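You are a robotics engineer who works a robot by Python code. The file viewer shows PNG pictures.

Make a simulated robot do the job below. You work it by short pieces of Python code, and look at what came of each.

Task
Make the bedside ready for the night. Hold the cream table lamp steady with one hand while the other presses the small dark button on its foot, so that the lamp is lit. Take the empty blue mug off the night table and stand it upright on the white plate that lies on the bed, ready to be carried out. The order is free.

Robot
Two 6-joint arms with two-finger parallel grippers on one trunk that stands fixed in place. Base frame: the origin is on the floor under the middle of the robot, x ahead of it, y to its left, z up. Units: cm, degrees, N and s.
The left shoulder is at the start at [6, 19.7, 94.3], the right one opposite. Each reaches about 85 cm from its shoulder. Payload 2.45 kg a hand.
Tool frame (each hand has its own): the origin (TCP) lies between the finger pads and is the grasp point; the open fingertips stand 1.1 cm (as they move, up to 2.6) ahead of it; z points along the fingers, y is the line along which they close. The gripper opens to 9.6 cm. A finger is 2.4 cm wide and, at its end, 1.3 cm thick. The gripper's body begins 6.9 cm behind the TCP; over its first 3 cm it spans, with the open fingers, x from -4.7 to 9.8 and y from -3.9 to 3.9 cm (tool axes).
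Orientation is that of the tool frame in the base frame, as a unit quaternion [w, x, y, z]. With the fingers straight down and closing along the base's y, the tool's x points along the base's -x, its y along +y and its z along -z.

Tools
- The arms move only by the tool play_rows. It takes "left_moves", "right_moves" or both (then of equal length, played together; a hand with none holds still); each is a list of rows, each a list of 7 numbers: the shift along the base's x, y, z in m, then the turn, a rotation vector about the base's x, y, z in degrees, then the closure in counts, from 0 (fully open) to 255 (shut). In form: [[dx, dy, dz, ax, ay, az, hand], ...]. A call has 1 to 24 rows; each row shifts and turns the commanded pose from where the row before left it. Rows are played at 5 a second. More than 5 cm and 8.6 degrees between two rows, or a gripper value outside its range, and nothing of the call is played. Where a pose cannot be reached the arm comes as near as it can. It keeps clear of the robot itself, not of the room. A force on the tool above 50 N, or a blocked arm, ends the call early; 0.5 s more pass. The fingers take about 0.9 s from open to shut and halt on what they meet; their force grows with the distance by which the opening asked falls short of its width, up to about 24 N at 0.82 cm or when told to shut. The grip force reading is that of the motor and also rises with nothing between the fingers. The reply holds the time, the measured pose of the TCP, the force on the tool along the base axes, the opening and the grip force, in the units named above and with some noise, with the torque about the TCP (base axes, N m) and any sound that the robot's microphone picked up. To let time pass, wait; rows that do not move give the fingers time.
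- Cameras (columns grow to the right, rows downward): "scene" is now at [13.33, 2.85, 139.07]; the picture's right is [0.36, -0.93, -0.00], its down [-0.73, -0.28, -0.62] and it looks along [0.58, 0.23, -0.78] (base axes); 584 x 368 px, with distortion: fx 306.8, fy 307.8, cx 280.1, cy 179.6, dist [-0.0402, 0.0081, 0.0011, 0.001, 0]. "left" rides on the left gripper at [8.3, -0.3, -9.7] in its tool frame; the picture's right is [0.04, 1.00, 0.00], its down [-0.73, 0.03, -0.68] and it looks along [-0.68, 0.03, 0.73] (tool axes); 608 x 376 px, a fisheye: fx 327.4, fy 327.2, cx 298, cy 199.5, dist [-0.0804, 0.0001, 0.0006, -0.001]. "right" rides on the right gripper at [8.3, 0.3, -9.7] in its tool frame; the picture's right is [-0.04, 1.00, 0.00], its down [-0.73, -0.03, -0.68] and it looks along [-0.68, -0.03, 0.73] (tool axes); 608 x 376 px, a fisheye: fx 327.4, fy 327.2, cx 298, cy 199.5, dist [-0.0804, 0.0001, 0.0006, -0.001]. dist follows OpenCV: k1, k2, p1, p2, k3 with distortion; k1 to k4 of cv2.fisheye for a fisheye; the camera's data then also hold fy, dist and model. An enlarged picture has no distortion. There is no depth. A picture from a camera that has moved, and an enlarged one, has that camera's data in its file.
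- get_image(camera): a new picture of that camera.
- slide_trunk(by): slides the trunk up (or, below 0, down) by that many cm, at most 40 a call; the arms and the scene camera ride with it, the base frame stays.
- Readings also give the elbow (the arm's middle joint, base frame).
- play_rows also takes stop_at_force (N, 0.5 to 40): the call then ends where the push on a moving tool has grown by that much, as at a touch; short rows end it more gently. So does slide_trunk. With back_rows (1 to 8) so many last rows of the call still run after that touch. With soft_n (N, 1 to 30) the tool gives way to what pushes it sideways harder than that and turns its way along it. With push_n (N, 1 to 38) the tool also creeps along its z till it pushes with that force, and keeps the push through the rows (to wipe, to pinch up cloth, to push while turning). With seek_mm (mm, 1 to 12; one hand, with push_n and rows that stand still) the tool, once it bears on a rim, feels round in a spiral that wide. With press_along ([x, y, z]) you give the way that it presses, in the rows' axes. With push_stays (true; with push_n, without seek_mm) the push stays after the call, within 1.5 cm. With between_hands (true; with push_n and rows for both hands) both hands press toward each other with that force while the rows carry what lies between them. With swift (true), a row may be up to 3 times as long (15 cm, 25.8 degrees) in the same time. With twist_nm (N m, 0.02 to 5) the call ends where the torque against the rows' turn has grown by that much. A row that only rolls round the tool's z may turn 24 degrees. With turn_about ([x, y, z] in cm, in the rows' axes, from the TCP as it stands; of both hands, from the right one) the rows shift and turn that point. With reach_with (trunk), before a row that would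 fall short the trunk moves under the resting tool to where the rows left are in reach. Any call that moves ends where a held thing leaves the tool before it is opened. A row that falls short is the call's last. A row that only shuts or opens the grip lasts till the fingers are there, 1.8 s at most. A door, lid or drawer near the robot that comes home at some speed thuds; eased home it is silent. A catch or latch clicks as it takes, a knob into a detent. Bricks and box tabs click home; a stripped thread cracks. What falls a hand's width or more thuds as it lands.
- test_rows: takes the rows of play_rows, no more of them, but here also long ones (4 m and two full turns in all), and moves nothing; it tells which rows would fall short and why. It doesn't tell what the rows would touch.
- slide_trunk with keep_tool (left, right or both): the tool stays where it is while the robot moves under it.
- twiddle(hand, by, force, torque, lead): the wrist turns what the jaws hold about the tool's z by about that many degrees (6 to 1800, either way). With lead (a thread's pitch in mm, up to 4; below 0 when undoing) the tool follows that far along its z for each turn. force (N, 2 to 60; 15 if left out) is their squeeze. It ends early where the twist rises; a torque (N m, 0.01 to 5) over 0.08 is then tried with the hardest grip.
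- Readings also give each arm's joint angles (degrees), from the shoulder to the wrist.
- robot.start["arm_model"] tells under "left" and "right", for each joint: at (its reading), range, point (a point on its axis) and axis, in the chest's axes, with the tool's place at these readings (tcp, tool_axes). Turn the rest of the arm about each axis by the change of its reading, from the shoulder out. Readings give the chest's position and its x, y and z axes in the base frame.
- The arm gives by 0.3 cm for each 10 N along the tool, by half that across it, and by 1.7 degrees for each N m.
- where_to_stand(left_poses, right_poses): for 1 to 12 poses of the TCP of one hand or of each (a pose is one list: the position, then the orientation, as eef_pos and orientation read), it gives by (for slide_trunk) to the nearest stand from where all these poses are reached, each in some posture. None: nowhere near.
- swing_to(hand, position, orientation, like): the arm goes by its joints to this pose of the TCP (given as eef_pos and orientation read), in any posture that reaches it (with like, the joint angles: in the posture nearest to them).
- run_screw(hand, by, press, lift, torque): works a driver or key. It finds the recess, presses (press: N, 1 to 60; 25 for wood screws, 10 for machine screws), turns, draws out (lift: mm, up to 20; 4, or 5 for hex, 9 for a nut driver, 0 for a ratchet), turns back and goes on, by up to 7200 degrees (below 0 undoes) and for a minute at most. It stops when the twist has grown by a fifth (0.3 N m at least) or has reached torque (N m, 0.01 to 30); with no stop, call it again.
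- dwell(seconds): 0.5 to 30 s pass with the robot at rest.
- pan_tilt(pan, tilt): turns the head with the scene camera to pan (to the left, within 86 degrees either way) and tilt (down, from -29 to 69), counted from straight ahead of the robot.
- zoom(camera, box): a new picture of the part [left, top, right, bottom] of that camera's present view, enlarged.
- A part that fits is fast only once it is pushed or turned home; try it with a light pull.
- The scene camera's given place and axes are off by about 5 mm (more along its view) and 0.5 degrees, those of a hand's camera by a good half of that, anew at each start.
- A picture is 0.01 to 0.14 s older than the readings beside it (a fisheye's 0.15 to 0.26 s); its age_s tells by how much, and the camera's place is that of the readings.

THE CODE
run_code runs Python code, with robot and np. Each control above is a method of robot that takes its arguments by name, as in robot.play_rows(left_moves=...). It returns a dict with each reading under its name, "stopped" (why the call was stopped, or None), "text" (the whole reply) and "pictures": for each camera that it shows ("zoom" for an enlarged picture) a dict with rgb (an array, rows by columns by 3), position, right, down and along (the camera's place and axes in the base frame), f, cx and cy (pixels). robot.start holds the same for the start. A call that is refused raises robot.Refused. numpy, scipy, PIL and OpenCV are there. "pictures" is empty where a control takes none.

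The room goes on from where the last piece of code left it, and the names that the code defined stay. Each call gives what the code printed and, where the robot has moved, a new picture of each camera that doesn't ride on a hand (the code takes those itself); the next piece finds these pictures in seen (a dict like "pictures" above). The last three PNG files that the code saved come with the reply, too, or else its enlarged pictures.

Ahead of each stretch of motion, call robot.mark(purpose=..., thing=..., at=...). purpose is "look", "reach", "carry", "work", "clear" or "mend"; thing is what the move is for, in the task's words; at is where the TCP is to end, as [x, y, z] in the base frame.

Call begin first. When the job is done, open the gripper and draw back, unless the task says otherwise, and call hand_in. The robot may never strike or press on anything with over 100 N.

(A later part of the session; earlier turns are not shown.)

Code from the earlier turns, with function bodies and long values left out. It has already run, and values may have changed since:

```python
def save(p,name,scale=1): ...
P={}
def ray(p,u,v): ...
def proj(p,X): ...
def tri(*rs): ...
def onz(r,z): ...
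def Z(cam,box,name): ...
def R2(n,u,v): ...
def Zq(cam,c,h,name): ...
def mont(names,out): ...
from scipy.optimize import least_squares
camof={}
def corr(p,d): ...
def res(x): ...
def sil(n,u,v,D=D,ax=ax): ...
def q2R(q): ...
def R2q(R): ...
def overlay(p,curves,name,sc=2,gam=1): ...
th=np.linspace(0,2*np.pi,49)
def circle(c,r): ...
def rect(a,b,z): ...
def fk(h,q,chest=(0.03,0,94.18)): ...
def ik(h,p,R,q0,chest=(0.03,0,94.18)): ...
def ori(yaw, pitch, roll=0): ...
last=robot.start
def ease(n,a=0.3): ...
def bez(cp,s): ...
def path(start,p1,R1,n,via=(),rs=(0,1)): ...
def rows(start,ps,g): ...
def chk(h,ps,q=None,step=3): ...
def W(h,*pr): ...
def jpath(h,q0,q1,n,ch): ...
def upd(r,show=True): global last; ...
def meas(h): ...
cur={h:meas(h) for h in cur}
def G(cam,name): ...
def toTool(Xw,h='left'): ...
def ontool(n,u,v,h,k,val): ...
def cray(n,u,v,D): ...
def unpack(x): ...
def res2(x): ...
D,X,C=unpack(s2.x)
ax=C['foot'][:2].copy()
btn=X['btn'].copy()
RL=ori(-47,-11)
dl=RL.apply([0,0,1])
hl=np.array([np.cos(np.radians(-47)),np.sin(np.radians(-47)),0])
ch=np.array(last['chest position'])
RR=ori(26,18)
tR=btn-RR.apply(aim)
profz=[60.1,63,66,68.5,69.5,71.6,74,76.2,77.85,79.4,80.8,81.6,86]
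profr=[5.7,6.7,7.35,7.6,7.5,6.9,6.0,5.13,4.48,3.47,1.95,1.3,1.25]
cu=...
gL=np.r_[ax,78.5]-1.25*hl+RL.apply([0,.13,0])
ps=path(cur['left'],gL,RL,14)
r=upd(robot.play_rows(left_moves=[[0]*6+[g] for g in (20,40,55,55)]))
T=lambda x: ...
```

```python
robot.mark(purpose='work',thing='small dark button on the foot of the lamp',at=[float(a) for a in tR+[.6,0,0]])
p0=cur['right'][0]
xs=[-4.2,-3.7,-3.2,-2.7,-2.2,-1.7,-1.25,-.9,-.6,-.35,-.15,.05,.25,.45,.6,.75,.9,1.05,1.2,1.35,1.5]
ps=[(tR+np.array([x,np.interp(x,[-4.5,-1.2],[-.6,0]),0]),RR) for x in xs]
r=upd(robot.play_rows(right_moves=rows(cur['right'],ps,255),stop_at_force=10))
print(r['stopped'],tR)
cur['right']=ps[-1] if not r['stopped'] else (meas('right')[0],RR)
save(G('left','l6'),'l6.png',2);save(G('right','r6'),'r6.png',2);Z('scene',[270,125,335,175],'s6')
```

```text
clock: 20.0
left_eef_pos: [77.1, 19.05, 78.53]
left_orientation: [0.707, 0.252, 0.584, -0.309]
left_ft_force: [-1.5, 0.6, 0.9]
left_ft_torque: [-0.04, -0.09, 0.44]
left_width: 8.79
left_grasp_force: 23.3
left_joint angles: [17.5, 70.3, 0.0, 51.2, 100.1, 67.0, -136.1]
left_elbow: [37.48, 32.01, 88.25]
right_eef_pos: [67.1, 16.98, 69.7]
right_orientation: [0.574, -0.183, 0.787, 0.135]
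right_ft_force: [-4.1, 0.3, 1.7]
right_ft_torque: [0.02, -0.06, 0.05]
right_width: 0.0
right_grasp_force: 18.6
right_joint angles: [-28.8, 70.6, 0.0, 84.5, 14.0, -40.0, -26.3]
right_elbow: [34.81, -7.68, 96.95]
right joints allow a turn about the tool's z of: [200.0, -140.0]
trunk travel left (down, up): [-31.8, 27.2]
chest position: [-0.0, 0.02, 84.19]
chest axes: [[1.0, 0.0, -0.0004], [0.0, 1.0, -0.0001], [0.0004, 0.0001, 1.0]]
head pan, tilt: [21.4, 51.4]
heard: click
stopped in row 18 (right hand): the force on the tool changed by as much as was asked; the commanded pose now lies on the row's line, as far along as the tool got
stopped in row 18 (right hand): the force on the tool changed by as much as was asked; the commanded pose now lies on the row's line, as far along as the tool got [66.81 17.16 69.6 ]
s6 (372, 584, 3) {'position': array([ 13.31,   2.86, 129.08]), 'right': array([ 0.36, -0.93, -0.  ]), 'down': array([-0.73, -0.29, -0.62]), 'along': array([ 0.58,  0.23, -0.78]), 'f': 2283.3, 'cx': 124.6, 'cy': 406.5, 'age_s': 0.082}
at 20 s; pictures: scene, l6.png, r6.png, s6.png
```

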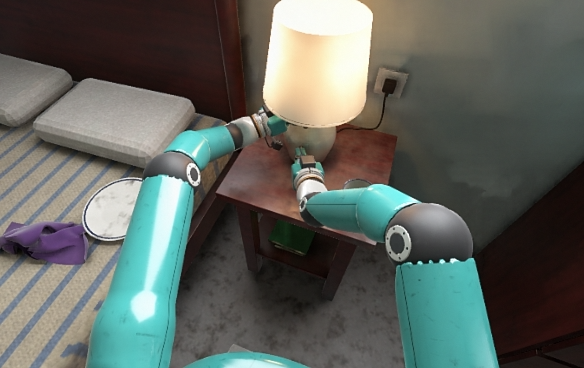

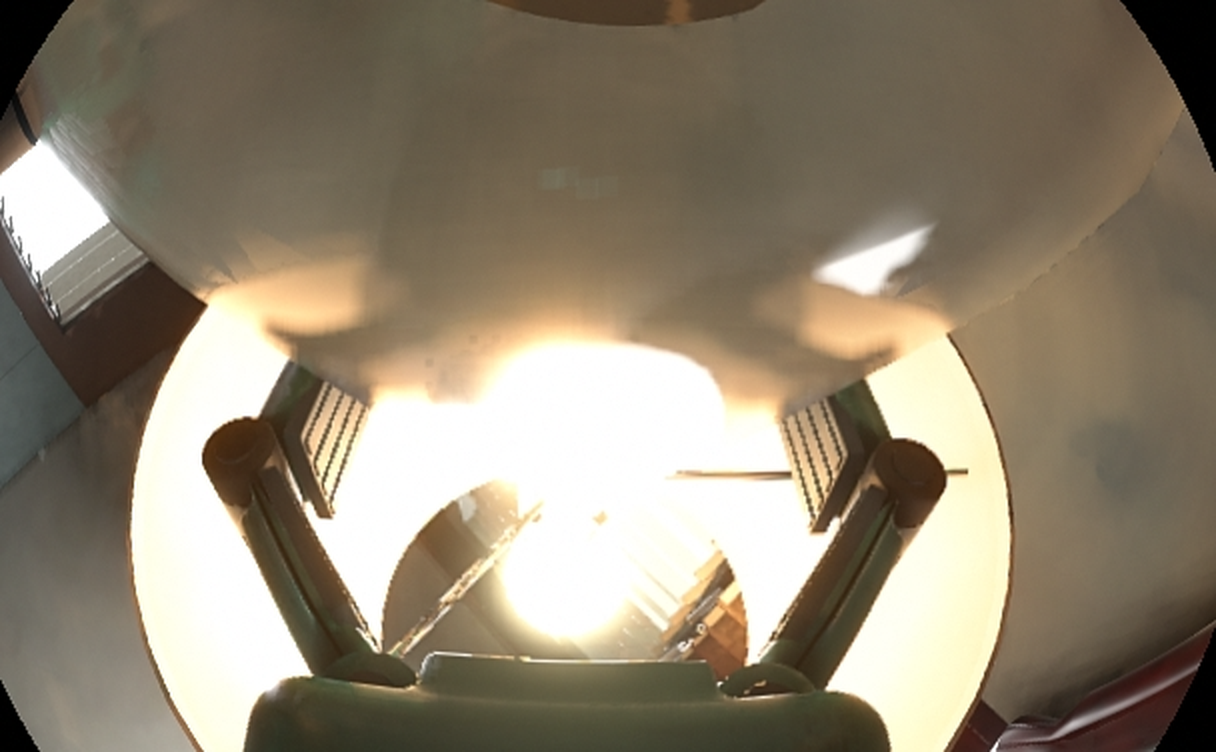

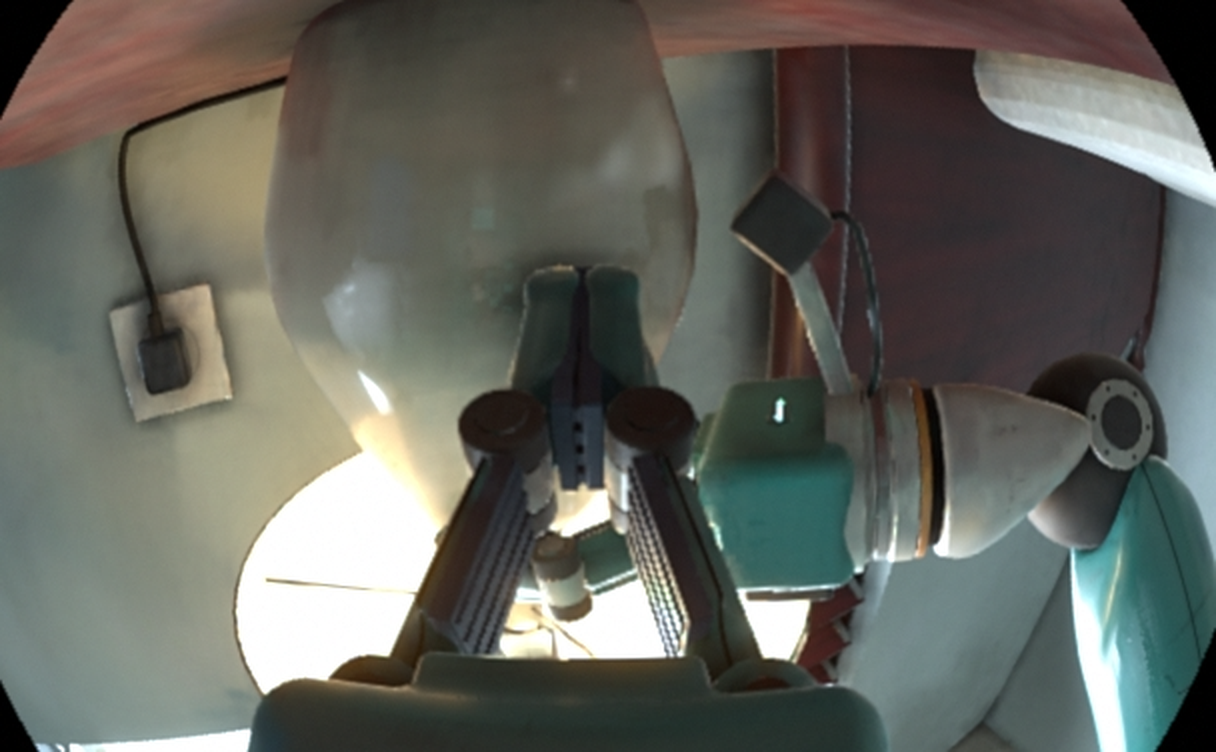

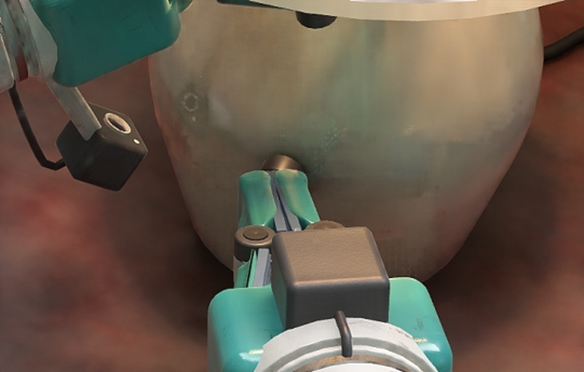

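```python
print('dresser floor',onz(cray('s0',461,265,D),0),onz(cray('s0',461,366,D),0),onz(cray('r0',130,35,D),0),'top',tri(cray('r0',66,362,D),cray('s0',517,224,D)))
def handpts(w=9.6):
    L=[]
    tip=np.interp(w,[0,5,8,9.6],[2.6,2.4,1.7,1.1])
    for sy in (-1,1):
        for sx in (-1,1):
            L+=[[1.2*sx,sy*w/2,tip],[1.2*sx,sy*(w/2+1.3),tip],[1.2*sx,sy*w/2,tip-2.2],[1.2*sx,sy*w/2,tip-4.3],[1.3*sx,sy*(w/2+2.0),tip-4.7],[1.2*sx,sy*(w/4+.8),tip/2-6.5],[1.2*sx,sy*(w*3/8+.4),tip*.75-5.8]]
            L+=[[3*sx,3.9*sy,z] for z in (-7.3,-9.5,-11.8)]
        L+=[[-4.7,1.75*sy,z] for z in (-8,-9.7,-11.4)]+[[9.1,1.3*sy,-9.3],[10.7,1.3*sy,-11.1],[9,1.3*sy,-12.9]]
    for z,r_ in [(-13,3.6),(-15,3.6),(-18,4),(-22,4.5)]:
        L+=[[r_*np.cos(a),r_*np.sin(a),z] for a in np.arange(8)*np.pi/4]
    return np.array(L+[[0,0,-6.9],[3,0,-7.3]])
mc=C['mugrim']
def clear(p,R,w=9.6):
    Q=R.apply(handpts(w))+p;r=np.linalg.norm(Q[:,:2]-ax,axis=1)
    zz=np.linspace(60,86,131);vase=np.min(np.hypot(r[:,None]-np.interp(zz,profz,profr),Q[:,2:3]-zz))
    zz=np.linspace(81.8,101.8,101);sh=np.min(np.hypot(r[:,None]-np.interp(zz,[81.8,101.8],[13.1,10.1]),Q[:,2:3]-zz))
    rm=np.linalg.norm(Q[:,:2]-mc[:2],axis=1);m=np.min(np.hypot(np.maximum(rm-mc[3],0),np.maximum(Q[:,2]-mc[2],0)))
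    return dict(vase=round(vase,1),shade=round(sh,1),btn=round(np.linalg.norm(Q-btn,axis=1).min(),1),mug=round(m,1),tab=round(Q[:,2].min()-60.2,1))
def show(ps,w=9.6):
    for i,(p,R) in enumerate(ps): print(i,p.round(1),{k:float(v) for k,v in clear(p,R,np.broadcast_to(w,len(ps))[i]).items()})
parkR=np.array([49,-16,77.]);RpR=ori(14,22)
psR=path(cur['right'],parkR,RpR,18,via=[[55,15,70.5],[48,4,76]],rs=(.3,1))
gr=np.interp(np.arange(18),[0,11,17],[255,255,0])
show(psR,9.6*(1-gr/255));chk('right',psR)
outL=gL-8*dl
psL=[cur['left']]*9+path(cur['left'],outL,RL,9);gl=[55]*5+[0]*13
RM=ori(-62,52);gM=np.r_[mc[:2],mc[2]-2.2];preM=gM-RM.apply([0,0,8.5])
psL2=path((outL,RL),preM,RM,18,via=[[64,30,76.5],[55,18,78]],rs=(.15,1))
show(psL[9:]+psL2);chk('left',psL[9:]+psL2+[(gM,RM)])
lw,rw=rows(cur['left'],psL,gl),rows(cur['right'],psR,gr)
print(robot.test_rows(left_moves=lw,right_moves=rw)['text'])
print(robot.test_rows(left_moves=rows(cur['left'],psL[1::2]+psL2[1::2]+[(gM,RM)],0),right_moves=rows(cur['right'],psR[1::2]+[psR[-1]]*10,0))['text'])
show([(gM-RM.apply([0,0,b]),RM) for b in (4,2,0,-1)]);print(clear(gM,RM,8.6))
```

```text
dresser floor [ 99.5  -58.41   0.  ] [ 54.68 -59.28   0.  ] [ 54.22 -58.95  -0.  ] top (array([ 56.69, -24.25,  93.24]), [4.33, 4.33])
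0 [66.7 16.9 69.7] {'vase': 0.9, 'shade': 6.4, 'btn': 0.9, 'mug': 5.3, 'tab': 2.8}
1 [65.4 16.6 69.8] {'vase': 2.1, 'shade': 7.1, 'btn': 1.7, 'mug': 5.4, 'tab': 2.9}
2 [63.5 16.1 70.1] {'vase': 4.1, 'shade': 8.5, 'btn': 3.4, 'mug': 5.7, 'tab': 3.1}
3 [61.2 15.1 70.5] {'vase': 6.6, 'shade': 10.5, 'btn': 5.9, 'mug': 6.0, 'tab': 3.6}
4 [58.8 13.6 71.1] {'vase': 9.3, 'shade': 10.9, 'btn': 8.8, 'mug': 6.7, 'tab': 4.2}
5 [56.6 11.8 71.8] {'vase': 12.1, 'shade': 11.5, 'btn': 11.7, 'mug': 7.3, 'tab': 4.9}
6 [54.7  9.6 72.6] {'vase': 14.7, 'shade': 12.5, 'btn': 14.5, 'mug': 6.5, 'tab': 5.7}
7 [53.1  7.1 73.3] {'vase': 17.3, 'shade': 13.9, 'btn': 17.1, 'mug': 5.7, 'tab': 6.5}
8 [51.8  4.5 74. ] {'vase': 19.6, 'shade': 15.3, 'btn': 19.7, 'mug': 5.5, 'tab': 7.3}
9 [50.8  1.8 74.7] {'vase': 21.8, 'shade': 16.9, 'btn': 22.2, 'mug': 5.9, 'tab': 8.1}
10 [50.  -1.1 75.3] {'vase': 24.0, 'shade': 18.7, 'btn': 24.7, 'mug': 6.9, 'tab': 8.8}
11 [49.5 -4.  75.8] {'vase': 26.1, 'shade': 20.5, 'btn': 27.3, 'mug': 8.2, 'tab': 9.4}
12 [49.1 -6.9 76.2] {'vase': 28.0, 'shade': 22.2, 'btn': 29.4, 'mug': 9.6, 'tab': 9.9}
13 [49.  -9.8 76.5] {'vase': 29.8, 'shade': 23.8, 'btn': 31.4, 'mug': 10.8, 'tab': 10.4}
14 [ 48.9 -12.3  76.8] {'vase': 31.2, 'shade': 25.1, 'btn': 33.0, 'mug': 12.0, 'tab': 10.7}
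15 [ 48.9 -14.3  76.9] {'vase': 32.4, 'shade': 26.3, 'btn': 34.3, 'mug': 13.1, 'tab': 10.9}
16 [ 49.  -15.6  77. ] {'vase': 33.2, 'shade': 26.9, 'btn': 35.1, 'mug': 13.8, 'tab': 11.0}
17 [ 49. -16.  77.] {'vase': 33.6, 'shade': 27.3, 'btn': 35.4, 'mug': 14.3, 'tab': 11.0}
0 [66.7 16.9 69.7] [-29.  70.   0.  85.  14. -41. -27.] 0.0 elb [35. -8. 97.] wr [48.  8. 77.] cam [56.8 12.1 63. ]
3 [61.2 15.1 70.5] [-31.  64.   0. 101.  14. -50. -24.] 0.0 elb [ 33.  -8. 101.] wr [42.  6. 77.] cam [51.3 10.3 63.8]
6 [54.7  9.6 72.6] [-31.  54.   0. 122.  14. -61. -21.] 0.0 elb [ 31. -11. 105.] wr [36.  1. 80.] cam [44.6  4.9 65.9]
9 [50.8  1.8 74.7] [-26.  44.   0. 138.  12. -66. -20.] 0.0 elb [ 29. -17. 109.] wr [31. -6. 82.] cam [40.4 -2.3 68.2]
12 [49.1 -6.9 76.2] [-14.  33.   0. 147.   5. -64. -21.] 0.53 elb [ 27. -24. 111.] wr [ 30. -13.  84.] cam [ 38.3 -10.4  70. ]
13 [49.  -9.8 76.5] [ -9.  30.   0. 147.   2. -61. -21.] 1.28 elb [ 25. -26. 111.] wr [ 30. -16.  85.] cam [ 38.  -13.   70.4]
14 [ 48.9 -12.3  76.8] [ -5.  27.   0. 147.  -2. -58. -21.] 1.62 elb [ 24. -28. 111.] wr [ 31. -18.  85.] cam [ 37.9 -15.4  70.7]
15 [ 48.9 -14.3  76.9] [ -1.  25.   0. 147.  -6. -55. -21.] 1.68 elb [ 23. -29. 112.] wr [ 31. -20.  86.] cam [ 37.9 -17.2  70.9]
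16 [ 49.  -15.6  77. ] [  2.  24.   0. 147.  -8. -54. -20.] 1.62 elb [ 23. -30. 112.] wr [ 31. -21.  86.] cam [ 37.9 -18.4  71. ]
17 [ 49. -16.  77.] [  2.  23.   0. 147.  -9. -54. -20.] 1.59 elb [ 22. -30. 112.] wr [ 31. -21.  86.] cam [ 37.9 -18.8  71.1]
0 [77.  19.1 78.4] {'vase': 0.1, 'shade': 1.1, 'btn': 6.0, 'mug': 16.5, 'tab': 5.6}
1 [76.5 19.7 78.3] {'vase': 0.1, 'shade': 0.8, 'btn': 6.2, 'mug': 16.6, 'tab': 5.5}
2 [75.7 20.5 78.1] {'vase': 0.4, 'shade': 1.0, 'btn': 6.7, 'mug': 16.7, 'tab': 5.2}
3 [75.  21.3 77.8] {'vase': 0.8, 'shade': 0.9, 'btn': 7.0, 'mug': 16.8, 'tab': 5.0}
4 [74.2 22.1 77.6] {'vase': 1.4, 'shade': 1.8, 'btn': 7.2, 'mug': 17.0, 'tab': 4.8}
5 [73.4 22.9 77.4] {'vase': 2.1, 'shade': 2.9, 'btn': 7.3, 'mug': 17.2, 'tab': 4.6}
6 [72.7 23.7 77.2] {'vase': 2.8, 'shade': 4.0, 'btn': 7.1, 'mug': 17.6, 'tab': 4.4}
7 [72.1 24.3 77. ] {'vase': 3.4, 'shade': 4.2, 'btn': 7.1, 'mug': 17.8, 'tab': 4.2}
8 [71.9 24.6 77. ] {'vase': 3.6, 'shade': 4.2, 'btn': 7.1, 'mug': 17.9, 'tab': 4.2}
9 [71.6 24.8 77. ] {'vase': 3.9, 'shade': 4.1, 'btn': 7.2, 'mug': 18.0, 'tab': 4.1}
10 [70.8 25.2 76.9] {'vase': 4.5, 'shade': 3.9, 'btn': 7.4, 'mug': 18.2, 'tab': 4.1}
11 [69.5 25.7 76.9] {'vase': 5.4, 'shade': 3.5, 'btn': 8.1, 'mug': 18.3, 'tab': 4.1}
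12 [67.6 25.9 76.9] {'vase': 6.3, 'shade': 3.6, 'btn': 8.9, 'mug': 18.2, 'tab': 4.0}
13 [65.6 25.5 76.9] {'vase': 7.0, 'shade': 3.6, 'btn': 9.9, 'mug': 17.8, 'tab': 4.8}
14 [63.6 24.4 76.8] {'vase': 7.4, 'shade': 3.6, 'btn': 11.0, 'mug': 17.0, 'tab': 5.8}
15 [62.  22.9 76.8] {'vase': 7.5, 'shade': 3.7, 'btn': 10.3, 'mug': 16.0, 'tab': 6.7}
16 [60.7 21.2 76.7] {'vase': 7.6, 'shade': 3.9, 'btn': 9.5, 'mug': 14.8, 'tab': 7.8}
17 [59.7 19.2 76.5] {'vase': 7.7, 'shade': 4.2, 'btn': 8.7, 'mug': 13.6, 'tab': 8.8}
18 [59.  17.2 76.3] {'vase': 7.7, 'shade': 4.3, 'btn': 8.1, 'mug': 12.4, 'tab': 9.8}
19 [58.5 15.1 75.9] {'vase': 7.9, 'shade': 4.0, 'btn': 7.8, 'mug': 11.1, 'tab': 10.8}
20 [58.2 12.9 75.5] {'vase': 8.1, 'shade': 3.9, 'btn': 7.9, 'mug': 9.7, 'tab': 11.8}
21 [58.2 10.8 75.1] {'vase': 8.4, 'shade': 4.0, 'btn': 8.4, 'mug': 8.3, 'tab': 12.7}
22 [58.3  8.8 74.6] {'vase': 8.7, 'shade': 4.4, 'btn': 9.2, 'mug': 6.9, 'tab': 12.6}
23 [58.6  7.  74.1] {'vase': 9.1, 'shade': 4.8, 'btn': 10.1, 'mug': 5.8, 'tab': 12.2}
24 [58.9  5.7 73.6] {'vase': 9.4, 'shade': 5.3, 'btn': 10.7, 'mug': 4.9, 'tab': 11.8}
25 [59.2  4.8 73.3] {'vase': 9.6, 'shade': 5.6, 'btn': 10.9, 'mug': 4.4, 'tab': 11.5}
26 [59.3  4.5 73.3] {'vase': 9.7, 'shade': 5.8, 'btn': 11.0, 'mug': 4.2, 'tab': 11.4}
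0 [77.  19.1 78.4] [  18.   71.    0.   50.  100.   67. -136.] 0.0 elb [37. 32. 88.] wr [62. 35. 74.] cam [72.7 23.7 67.2]
3 [75.  21.3 77.8] [  20.   68.    0.   57.  100.   70. -139.] 0.0 elb [36. 34. 89.] wr [60. 37. 74.] cam [70.6 26.  66.6]
6 [72.7 23.7 77.2] [  24.   65.    0.   63.   99.   73. -142.] 0.0 elb [35. 35. 90.] wr [58. 40. 73.] cam [68.3 28.4 66. ]
9 [71.6 24.8 77. ] [  25.   64.    0.   65.   98.   74. -143.] 0.0 elb [35. 36. 91.] wr [57. 41. 73.] cam [67.3 29.4 65.7]
12 [67.6 25.9 76.9] [  28.   59.    0.   77.   98.   77. -149.] 0.0 elb [33. 38. 93.] wr [53. 42. 73.] cam [63.3 30.6 65.6]
15 [62.  22.9 76.8] [  27.   45.    0.   96.   89.   65. -153.] 0.0 elb [ 29.  38. 100.] wr [48. 40. 78.] cam [56.4 30.1 67.7]
18 [59.  17.2 76.3] [  18.   36.    0.  106.   83.   48. -148.] 0.0 elb [ 27.  35. 105.] wr [47. 34. 84.] cam [52.6 26.5 70. ]
21 [58.2 10.8 75.1] [   6.   35.    0.  106.   68.   31. -128.] 0.0 elb [ 28.  31. 108.] wr [48. 26. 88.] cam [51.7 21.5 72.1]
24 [58.9  5.7 73.6] [ -4.  39.   0.  98.  35.  27. -90.] 0.0 elb [ 30.  26. 107.] wr [52. 18. 90.] cam [52.7 17.  73.6]
27 [61.7 -0.1 66.6] [ -8.  54.   0.  87.  30.  23. -83.] 0.0 elb [ 35.  22. 102.] wr [55. 12. 84.] cam [55.7 11.3 67.1]
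right hand would fall short: row 13, 14, 15, 16, 18 (row 13: joint 3 at its end (1 is at the shoulder); short by 1.7 cm and 1.0 degrees; the last pose is in reach with the trunk moved by -10.0 cm; with reach_with the robot looks for a place from which the rows are in reach)
right hand would fall short: row 7, 8, 9, 10, 11, 12, 13, 14, 15, 16, 17, 18, 19 (row 7: joint 3 at its end (1 is at the shoulder); short by 4.7 cm and 2.0 degrees; the last pose is in reach with the trunk moved by -10.0 cm; with reach_with the robot looks for a place from which the rows are in reach)
0 [60.6  2.1 69.7] {'vase': 9.0, 'shade': 5.9, 'btn': 10.9, 'mug': 1.0, 'tab': 7.9}
1 [61.1  1.  68.1] {'vase': 8.9, 'shade': 6.2, 'btn': 11.5, 'mug': 0.6, 'tab': 6.3}
2 [61.7 -0.1 66.6] {'vase': 9.2, 'shade': 6.0, 'btn': 12.3, 'mug': 0.6, 'tab': 4.7}
3 [62.  -0.6 65.8] {'vase': 9.4, 'shade': 5.9, 'btn': 12.4, 'mug': 0.6, 'tab': 4.0}
{'vase': np.float64(9.7), 'shade': np.float64(6.0), 'btn': np.float64(12.4), 'mug': np.float64(0.1), 'tab': np.float64(4.5)}
at 20 s; pictures: scene
```

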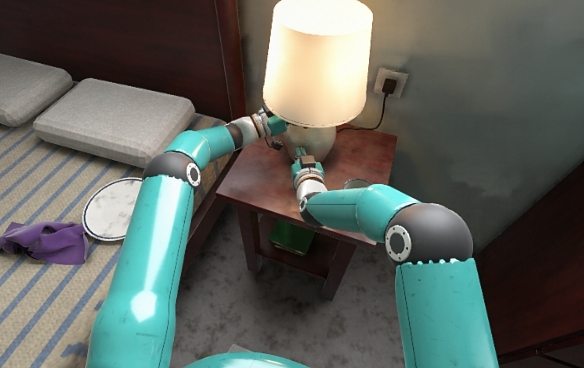

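```python
parkR=np.array([53,-18,79.]);RpR=ori(14,32)
psR=path(cur['right'],parkR,RpR,18,via=[[55,15,71],[50,4,78]],rs=(.25,1))
print(min(clear(p,R,w)['mug'] for (p,R),w in zip(psR,9.6*(1-gr/255))))
psL=[cur['left']]*9+path(cur['left'],outL,RL,9,via=[gL-2*dl+[0,0,.2]+RL.apply([0,.25,0])])
lw,rw=rows(cur['left'],psL,gl),rows(cur['right'],psR,gr)
t=robot.test_rows(left_moves=lw,right_moves=rw)['text'];print(t);assert t.startswith('every')
t=robot.test_rows(left_moves=rows(cur['left'],psL[1::2]+psL2[1::2]+[(gM,RM)],0),right_moves=rows(cur['right'],psR[1::2]+[psR[-1]]*10,0))['text'];print(t);assert t.startswith('every')
robot.mark(purpose='clear',thing='cream table lamp',at=[float(a) for a in parkR])
r=upd(robot.play_rows(left_moves=lw,right_moves=rw));print(r['stopped'])
cur['left']=psL[-1];cur['right']=psR[-1]
save(G('left','l7'),'l7.png',2)
```

```text
5.3
every row is in reach
every row is in reach
clock: 23.9
left_eef_pos: [71.79, 24.75, 77.02]
left_orientation: [0.707, 0.252, 0.584, -0.309]
left_ft_force: [0.9, -0.2, -0.4]
left_ft_torque: [-0.01, 0.02, 0.02]
left_width: 9.61
left_grasp_force: 0.2
left_joint angles: [24.9, 63.6, 0.0, 65.3, 98.1, 74.2, -142.8]
left_elbow: [34.61, 36.2, 90.79]
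right_eef_pos: [53.04, -17.72, 79.08]
right_orientation: [0.482, -0.106, 0.868, 0.06]
right_ft_force: [-0.9, -0.4, 0.0]
right_ft_torque: [-0.01, 0.01, -0.02]
right_width: 9.62
right_grasp_force: 0.1
right_joint angles: [0.6, 16.4, 0.0, 137.3, -2.7, -29.3, -22.2]
right_elbow: [19.07, -30.71, 113.48]
left joints allow a turn about the tool's z of: [30.0, -310.0]
right joints allow a turn about the tool's z of: [190.0, -150.0]
trunk travel left (down, up): [-31.8, 27.2]
chest position: [0.01, 0.01, 84.19]
chest axes: [[1.0, 0.0, -0.0006], [0.0, 1.0, 0.0], [0.0006, 0.0, 1.0]]
head pan, tilt: [21.4, 51.4]
None
at 24 s; pictures: scene, l7.png
```

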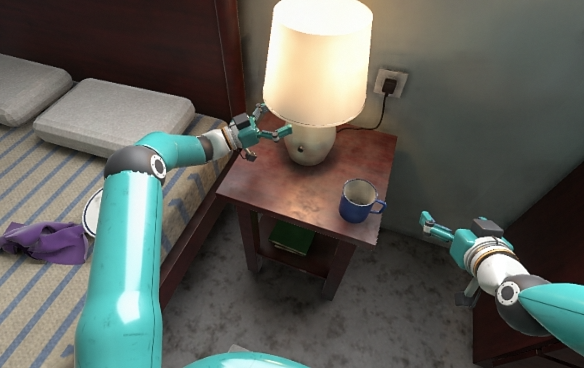

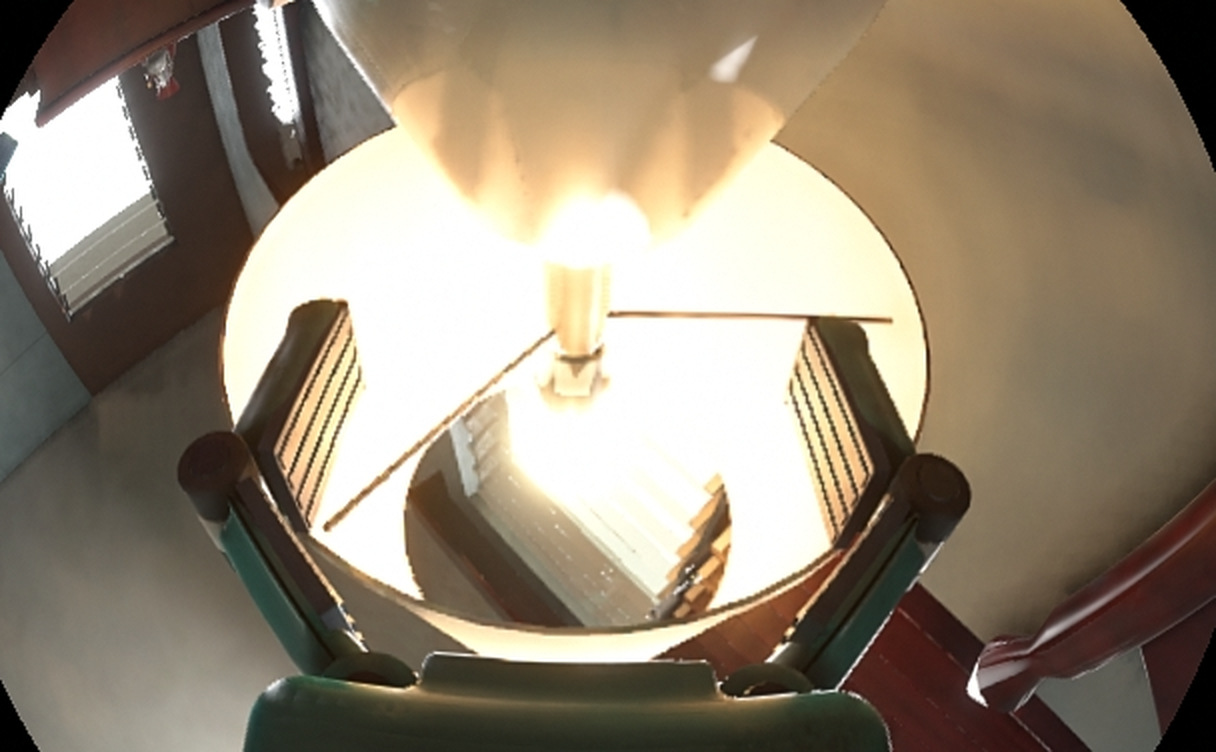

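```python
Zq('scene',(360,200),30,'s7mug');camof['s7mug']='s'
robot.mark(purpose='reach',thing='empty blue mug',at=[float(a) for a in preM])
r=upd(robot.play_rows(left_moves=rows(cur['left'],psL2,0)));print(r['stopped'],preM)
cur['left']=psL2[-1]
G('left','l8');Zq('left',(295,160),130,'l8z');camof['l8z']='l'
cm=[(circle(mc[:3],mc[3]),(255,0,0)),(circle(C['mugbot'][:3],C['mugbot'][3]),(255,255,0))]
overlay(corr(P['s7mug'],D['s']),cm,'a.png');overlay(corr(P['l8z'],D['l']),cm,'b.png');print(P['l8z']['position'],cur['left'][0]+RM.apply([8.3,-.3,-9.7]))
```

```text
clock: 28.0
left_eef_pos: [59.25, 4.81, 73.52]
left_orientation: [0.279, 0.485, 0.812, -0.165]
left_ft_force: [-0.2, -0.8, -0.6]
left_ft_torque: [0.01, -0.02, 0.01]
left_width: 9.61
left_grasp_force: 0.0
left_joint angles: [-6.4, 40.3, 0.0, 95.3, 25.5, 27.8, -79.3]
left_elbow: [30.34, 24.79, 106.87]
right_eef_pos: [53.04, -17.7, 79.07]
right_orientation: [0.482, -0.106, 0.868, 0.06]
right_ft_force: [0.7, 1.1, -0.7]
right_ft_torque: [0.03, -0.03, 0.02]
right_width: 9.62
right_grasp_force: 0.1
right_joint angles: [0.5, 16.4, 0.0, 137.3, -2.5, -29.3, -22.4]
right_elbow: [18.94, -30.67, 113.47]
left joints allow a turn about the tool's z of: [90.0, -250.0]
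trunk travel left (down, up): [-31.8, 27.2]
chest position: [0.01, -0.0, 84.19]
chest axes: [[1.0, 0.0, -0.0006], [0.0, 1.0, 0.0001], [0.0006, -0.0001, 1.0]]
head pan, tilt: [21.4, 51.4]
None [59.26  4.52 73.25]
[53.   15.61 76.09] [53.12 15.43 75.78]
at 28 s; pictures: scene, a.png, b.png
```

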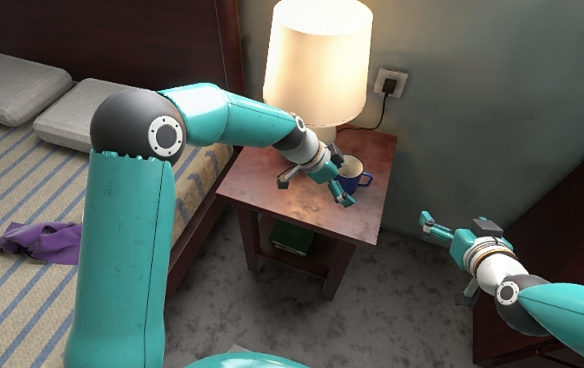

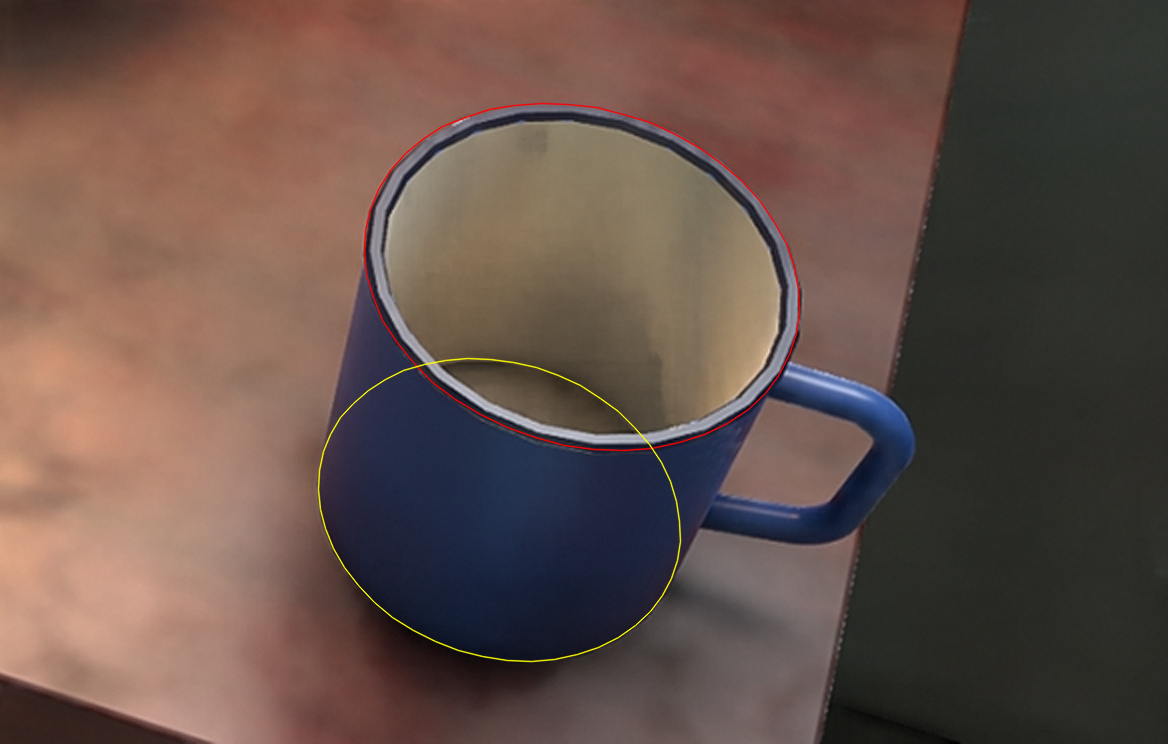

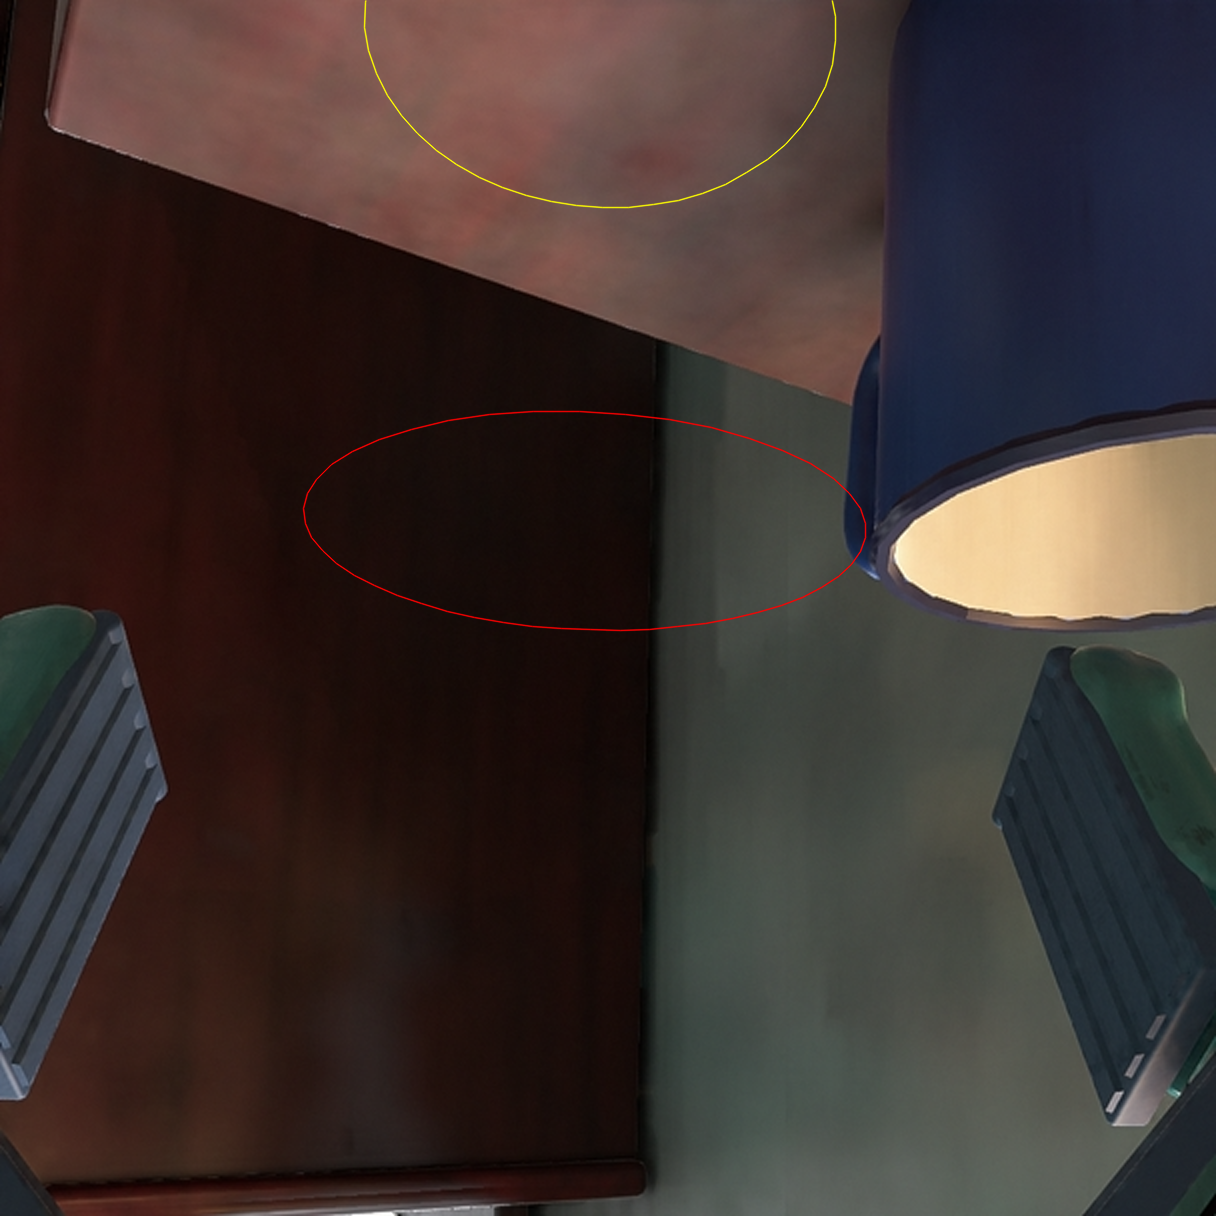

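```python
save(G('left','l9'),'l9.png',2)
Zq('scene',(350,175),30,'s9mug');camof['s9mug']='s'
Zq('left',(415,90),100,'l9z');camof['l9z']='l'
save(P['s9mug'],'a.png',2);save(P['l9z'],'b.png',2);print(P['l9z']['position'])
```

```text
[53.   15.61 76.09]
at 28 s; pictures: l9.png, a.png, b.png
```

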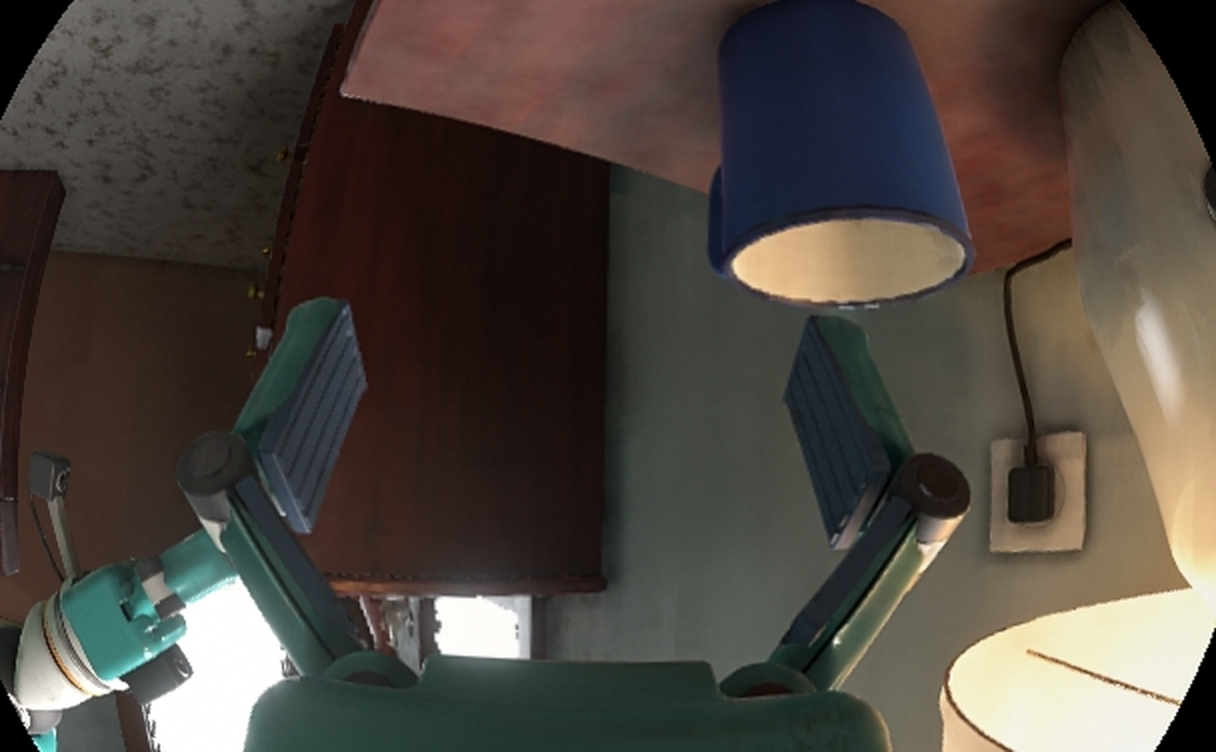

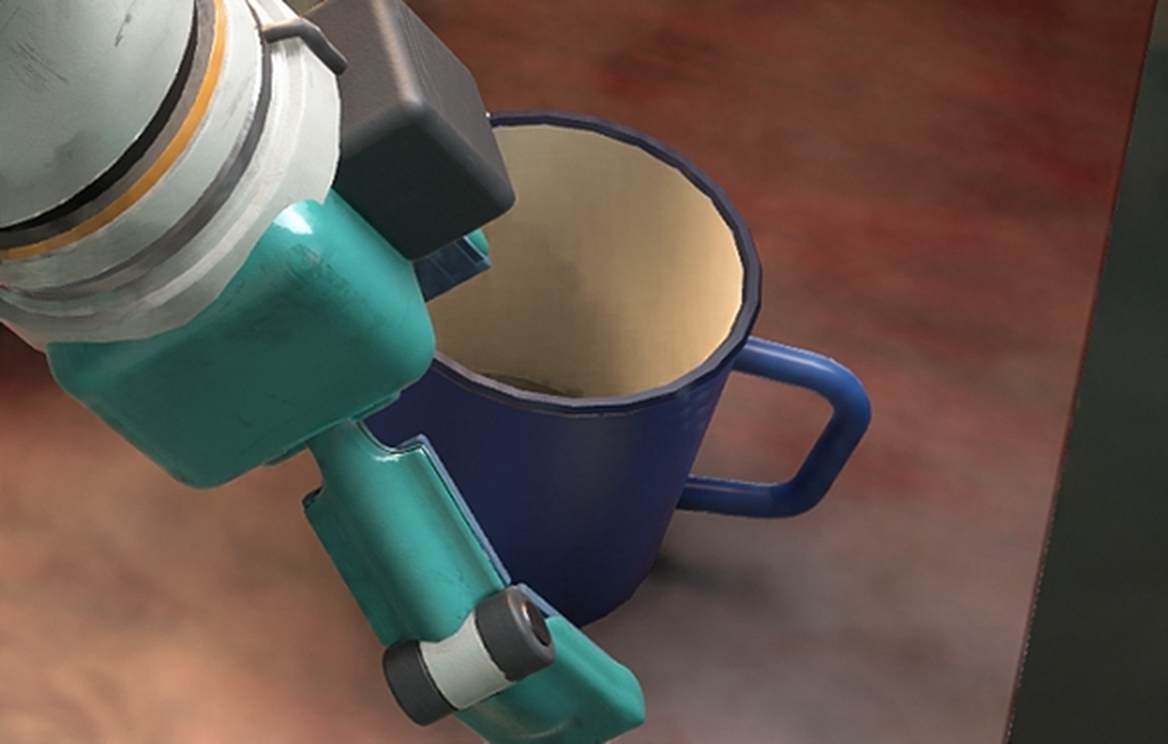

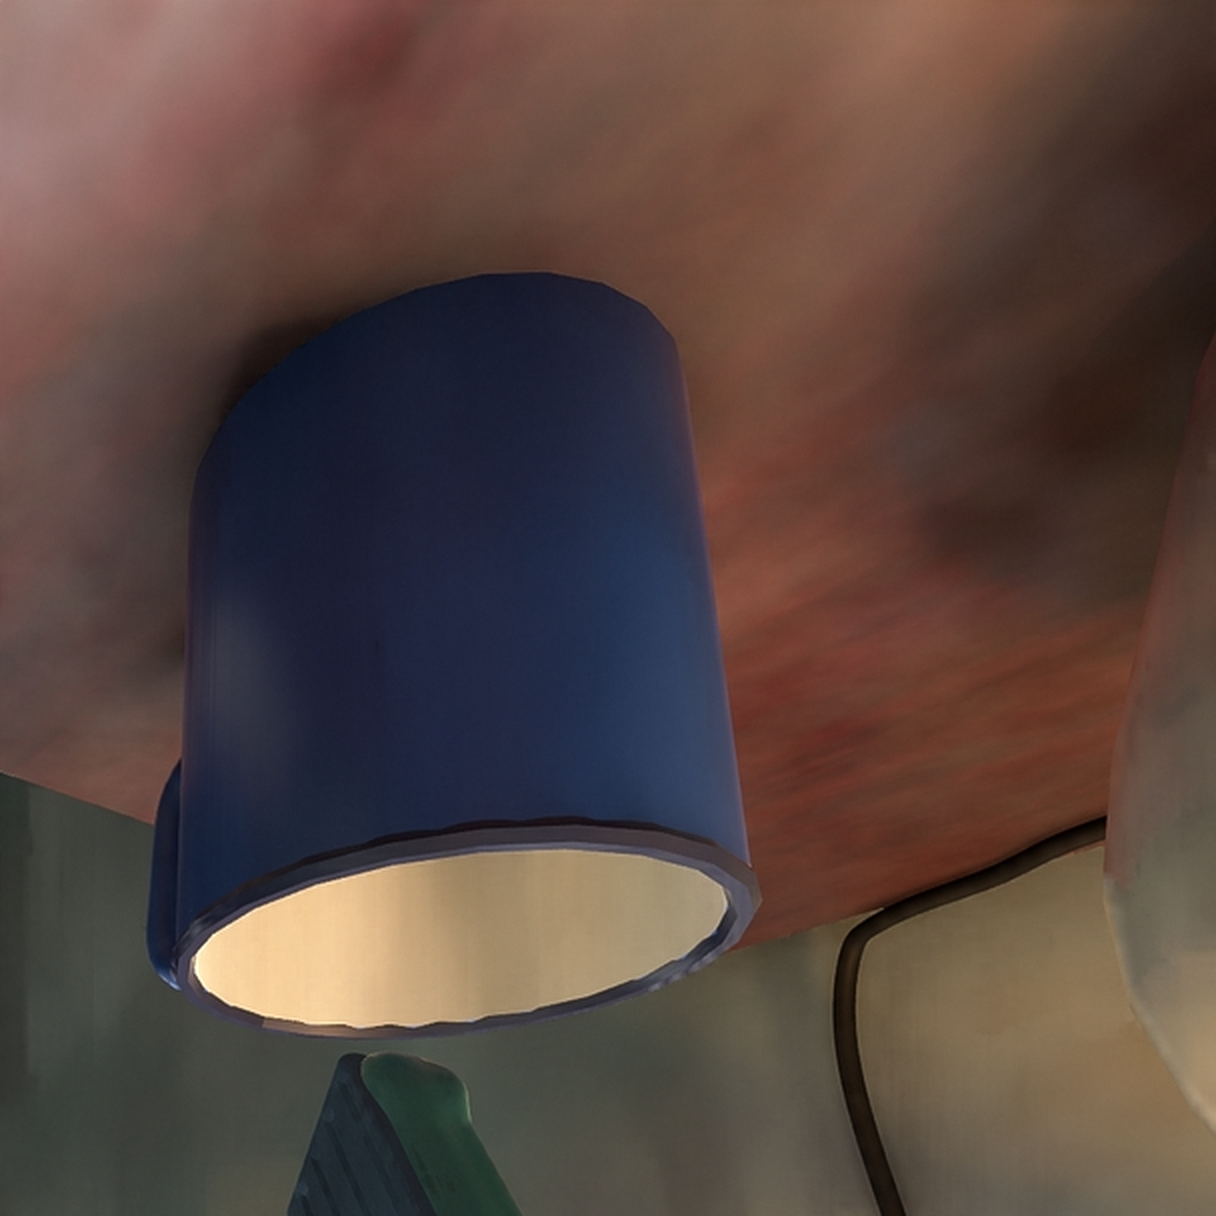

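```python
def h2(l): return [((u+.5)/2-.5,(v+.5)/2-.5) for u,v in l]
os_=[('s9mug',*a) for a in h2([(540,111),(660,135),(735,200),(762,280),(735,360),(670,402),(590,416),(500,402),(440,372)])]
ol_=[('l9z',*a) for a in h2([(175,965),(205,1008),(370,1038),(560,1016),(700,970),(761,900),(700,838),(570,817),(380,836),(240,888)])]
def fitc(obs,z=None,R_=4.05):
    def f(x):
        cz=x[2] if z is None else z;pts_=np.stack([x[0]+R_*np.cos(tt),x[1]+R_*np.sin(tt),cz+0*tt],1);out=[]
        for n,u,v in obs:
            o,d=cray(n,u,v,D);dist=np.linalg.norm(np.cross(pts_-o,d),axis=1).min();sg=np.sign(np.linalg.norm(onz((o,d),cz)[:2]-x[:2])-R_);out.append(sg*dist-.2)
        return out
    s=least_squares(f,[69,3,68.7]);return s.x,s.fun
tt=np.linspace(0,2*np.pi,2000)
print(fitc(os_,68.75));print(fitc(ol_));xm,f_=fitc(os_+ol_);print(xm,f_)
print([sil('l9z',*a,D=D,ax=xm[:2]) for a in h2([(190,520),(184,700),(178,900),(683,370),(715,600),(748,850)])])
mc=np.r_[xm[:2],68.9,4.24]
for yaw in [-20,-30,-40,-50,-62]:
    for pit in [30,40,52]:
        R=ori(yaw,pit);g=np.r_[mc[:2],66.5];q,e=ik('left',g,R,last['left_joint angles'],ch)
        pre=g-R.apply([0,0,7]);up=g+[-2,0,4]
        t=robot.test_rows(left_moves=rows(cur['left'],path(cur['left'],pre,R,8)+[(g,R),(up,R)],0))['text'][:110]
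        print(yaw,pit,q.round(0),[(float(clear(p,R)['shade']),float(clear(p,R)['vase'])) for p in (pre,g,up)],t)
```

```text
(array([69.01,  4.49, 68.7 ]), array([-0.07,  0.07,  0.  , -0.05,  0.02, -0.  , -0.01,  0.  , -0.01]))
(array([69.26,  4.42, 68.48]), array([ 0.02, -0.01, -0.05, -0.04,  0.05,  0.03, -0.05, -0.03,  0.01,
        0.01]))
[69.22  4.47 68.51] [-0.04  0.08  0.   -0.06  0.   -0.01 -0.01  0.01  0.    0.03 -0.01 -0.06
 -0.05  0.04 -0.   -0.06 -0.03  0.01  0.01]
[(3.93, 60.0), (4.07, 63.58), (4.21, 67.33), (3.9, 59.81), (4.03, 63.85), (4.14, 67.88)]
-20 30 [ -7.  58.   0.  97.  -0. -30. -23.] [(7.8, 5.1), (7.2, 2.2), (5.6, 3.7)] left hand would fall short: row 5, 6, 7, 8, 9, 10 (row 5: joint 6 at its end (1 is at the shoulder); short by 
-20 40 [ -9.  56.   0.  92.  21. -15. -42.] [(5.6, 4.8), (5.7, 2.3), (4.4, 3.6)] left hand would fall short: row 5, 6, 7, 8, 9, 10 (row 5: the arm can't take that pose from this posture; shor
-20 52 [ -11.   57.    0.   82.  122.  -12. -141.] [(3.2, 4.4), (4.2, 2.3), (3.0, 3.5)] every row is in reach
-30 30 [  -2.   58.    0.   91.  139.   21. -172.] [(6.4, 3.9), (6.5, 2.3), (4.9, 3.5)] left hand would fall short: row 6, 7, 8, 9, 10 (row 6: joint 6 at its end (1 is at the shoulder); short by 0.4
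-30 40 [  -6.   56.    0.   88.  141.    8. -172.] [(4.4, 3.8), (5.1, 2.1), (3.5, 3.6)] left hand would fall short: row 9, 10 (row 9: joint 6 at its end (1 is at the shoulder); short by 6.0 cm and 2
-30 52 [ -9.  57.   0.  80. -18.  11. -10.] [(1.8, 3.5), (3.2, 2.0), (2.0, 3.5)] every row is in reach
-40 30 [  -0.   58.    0.   90.  121.   24. -163.] [(5.1, 2.8), (5.9, 1.6), (3.8, 3.5)] every row is in reach
-40 40 [  -3.   57.    0.   85.   89.   12. -128.] [(3.0, 2.8), (3.8, 1.6), (2.3, 3.5)] every row is in reach
-40 52 [ -6.  58.   0.  76.   9.  17. -47.] [(0.5, 2.8), (1.8, 1.6), (0.9, 3.5)] every row is in reach
-50 30 [   2.   60.    0.   83.   90.   28. -139.] [(3.8, 1.7), (4.7, 1.1), (3.0, 2.9)] every row is in reach
-50 40 [  -1.   59.    0.   79.   61.   22. -109.] [(1.2, 1.7), (2.1, 1.0), (1.5, 3.1)] every row is in reach
-50 52 [ -5.  60.   0.  71.  19.  26. -65.] [(0.6, 1.9), (0.2, 1.0), (0.2, 3.3)] every row is in reach
-62 30 [   4.   64.    0.   71.   65.   39. -122.] [(2.1, 0.4), (2.2, 0.7), (1.8, 2.4)] every row is in reach
-62 40 [   1.   62.    0.   68.   46.   36. -102.] [(0.3, 0.7), (0.1, 0.8), (0.6, 2.6)] every row is in reach
-62 52 [ -3.  63.   0.  62.  21.  39. -77.] [(0.2, 1.2), (0.6, 0.9), (0.1, 2.9)] every row is in reach
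at 28 s; pictures: scene
```

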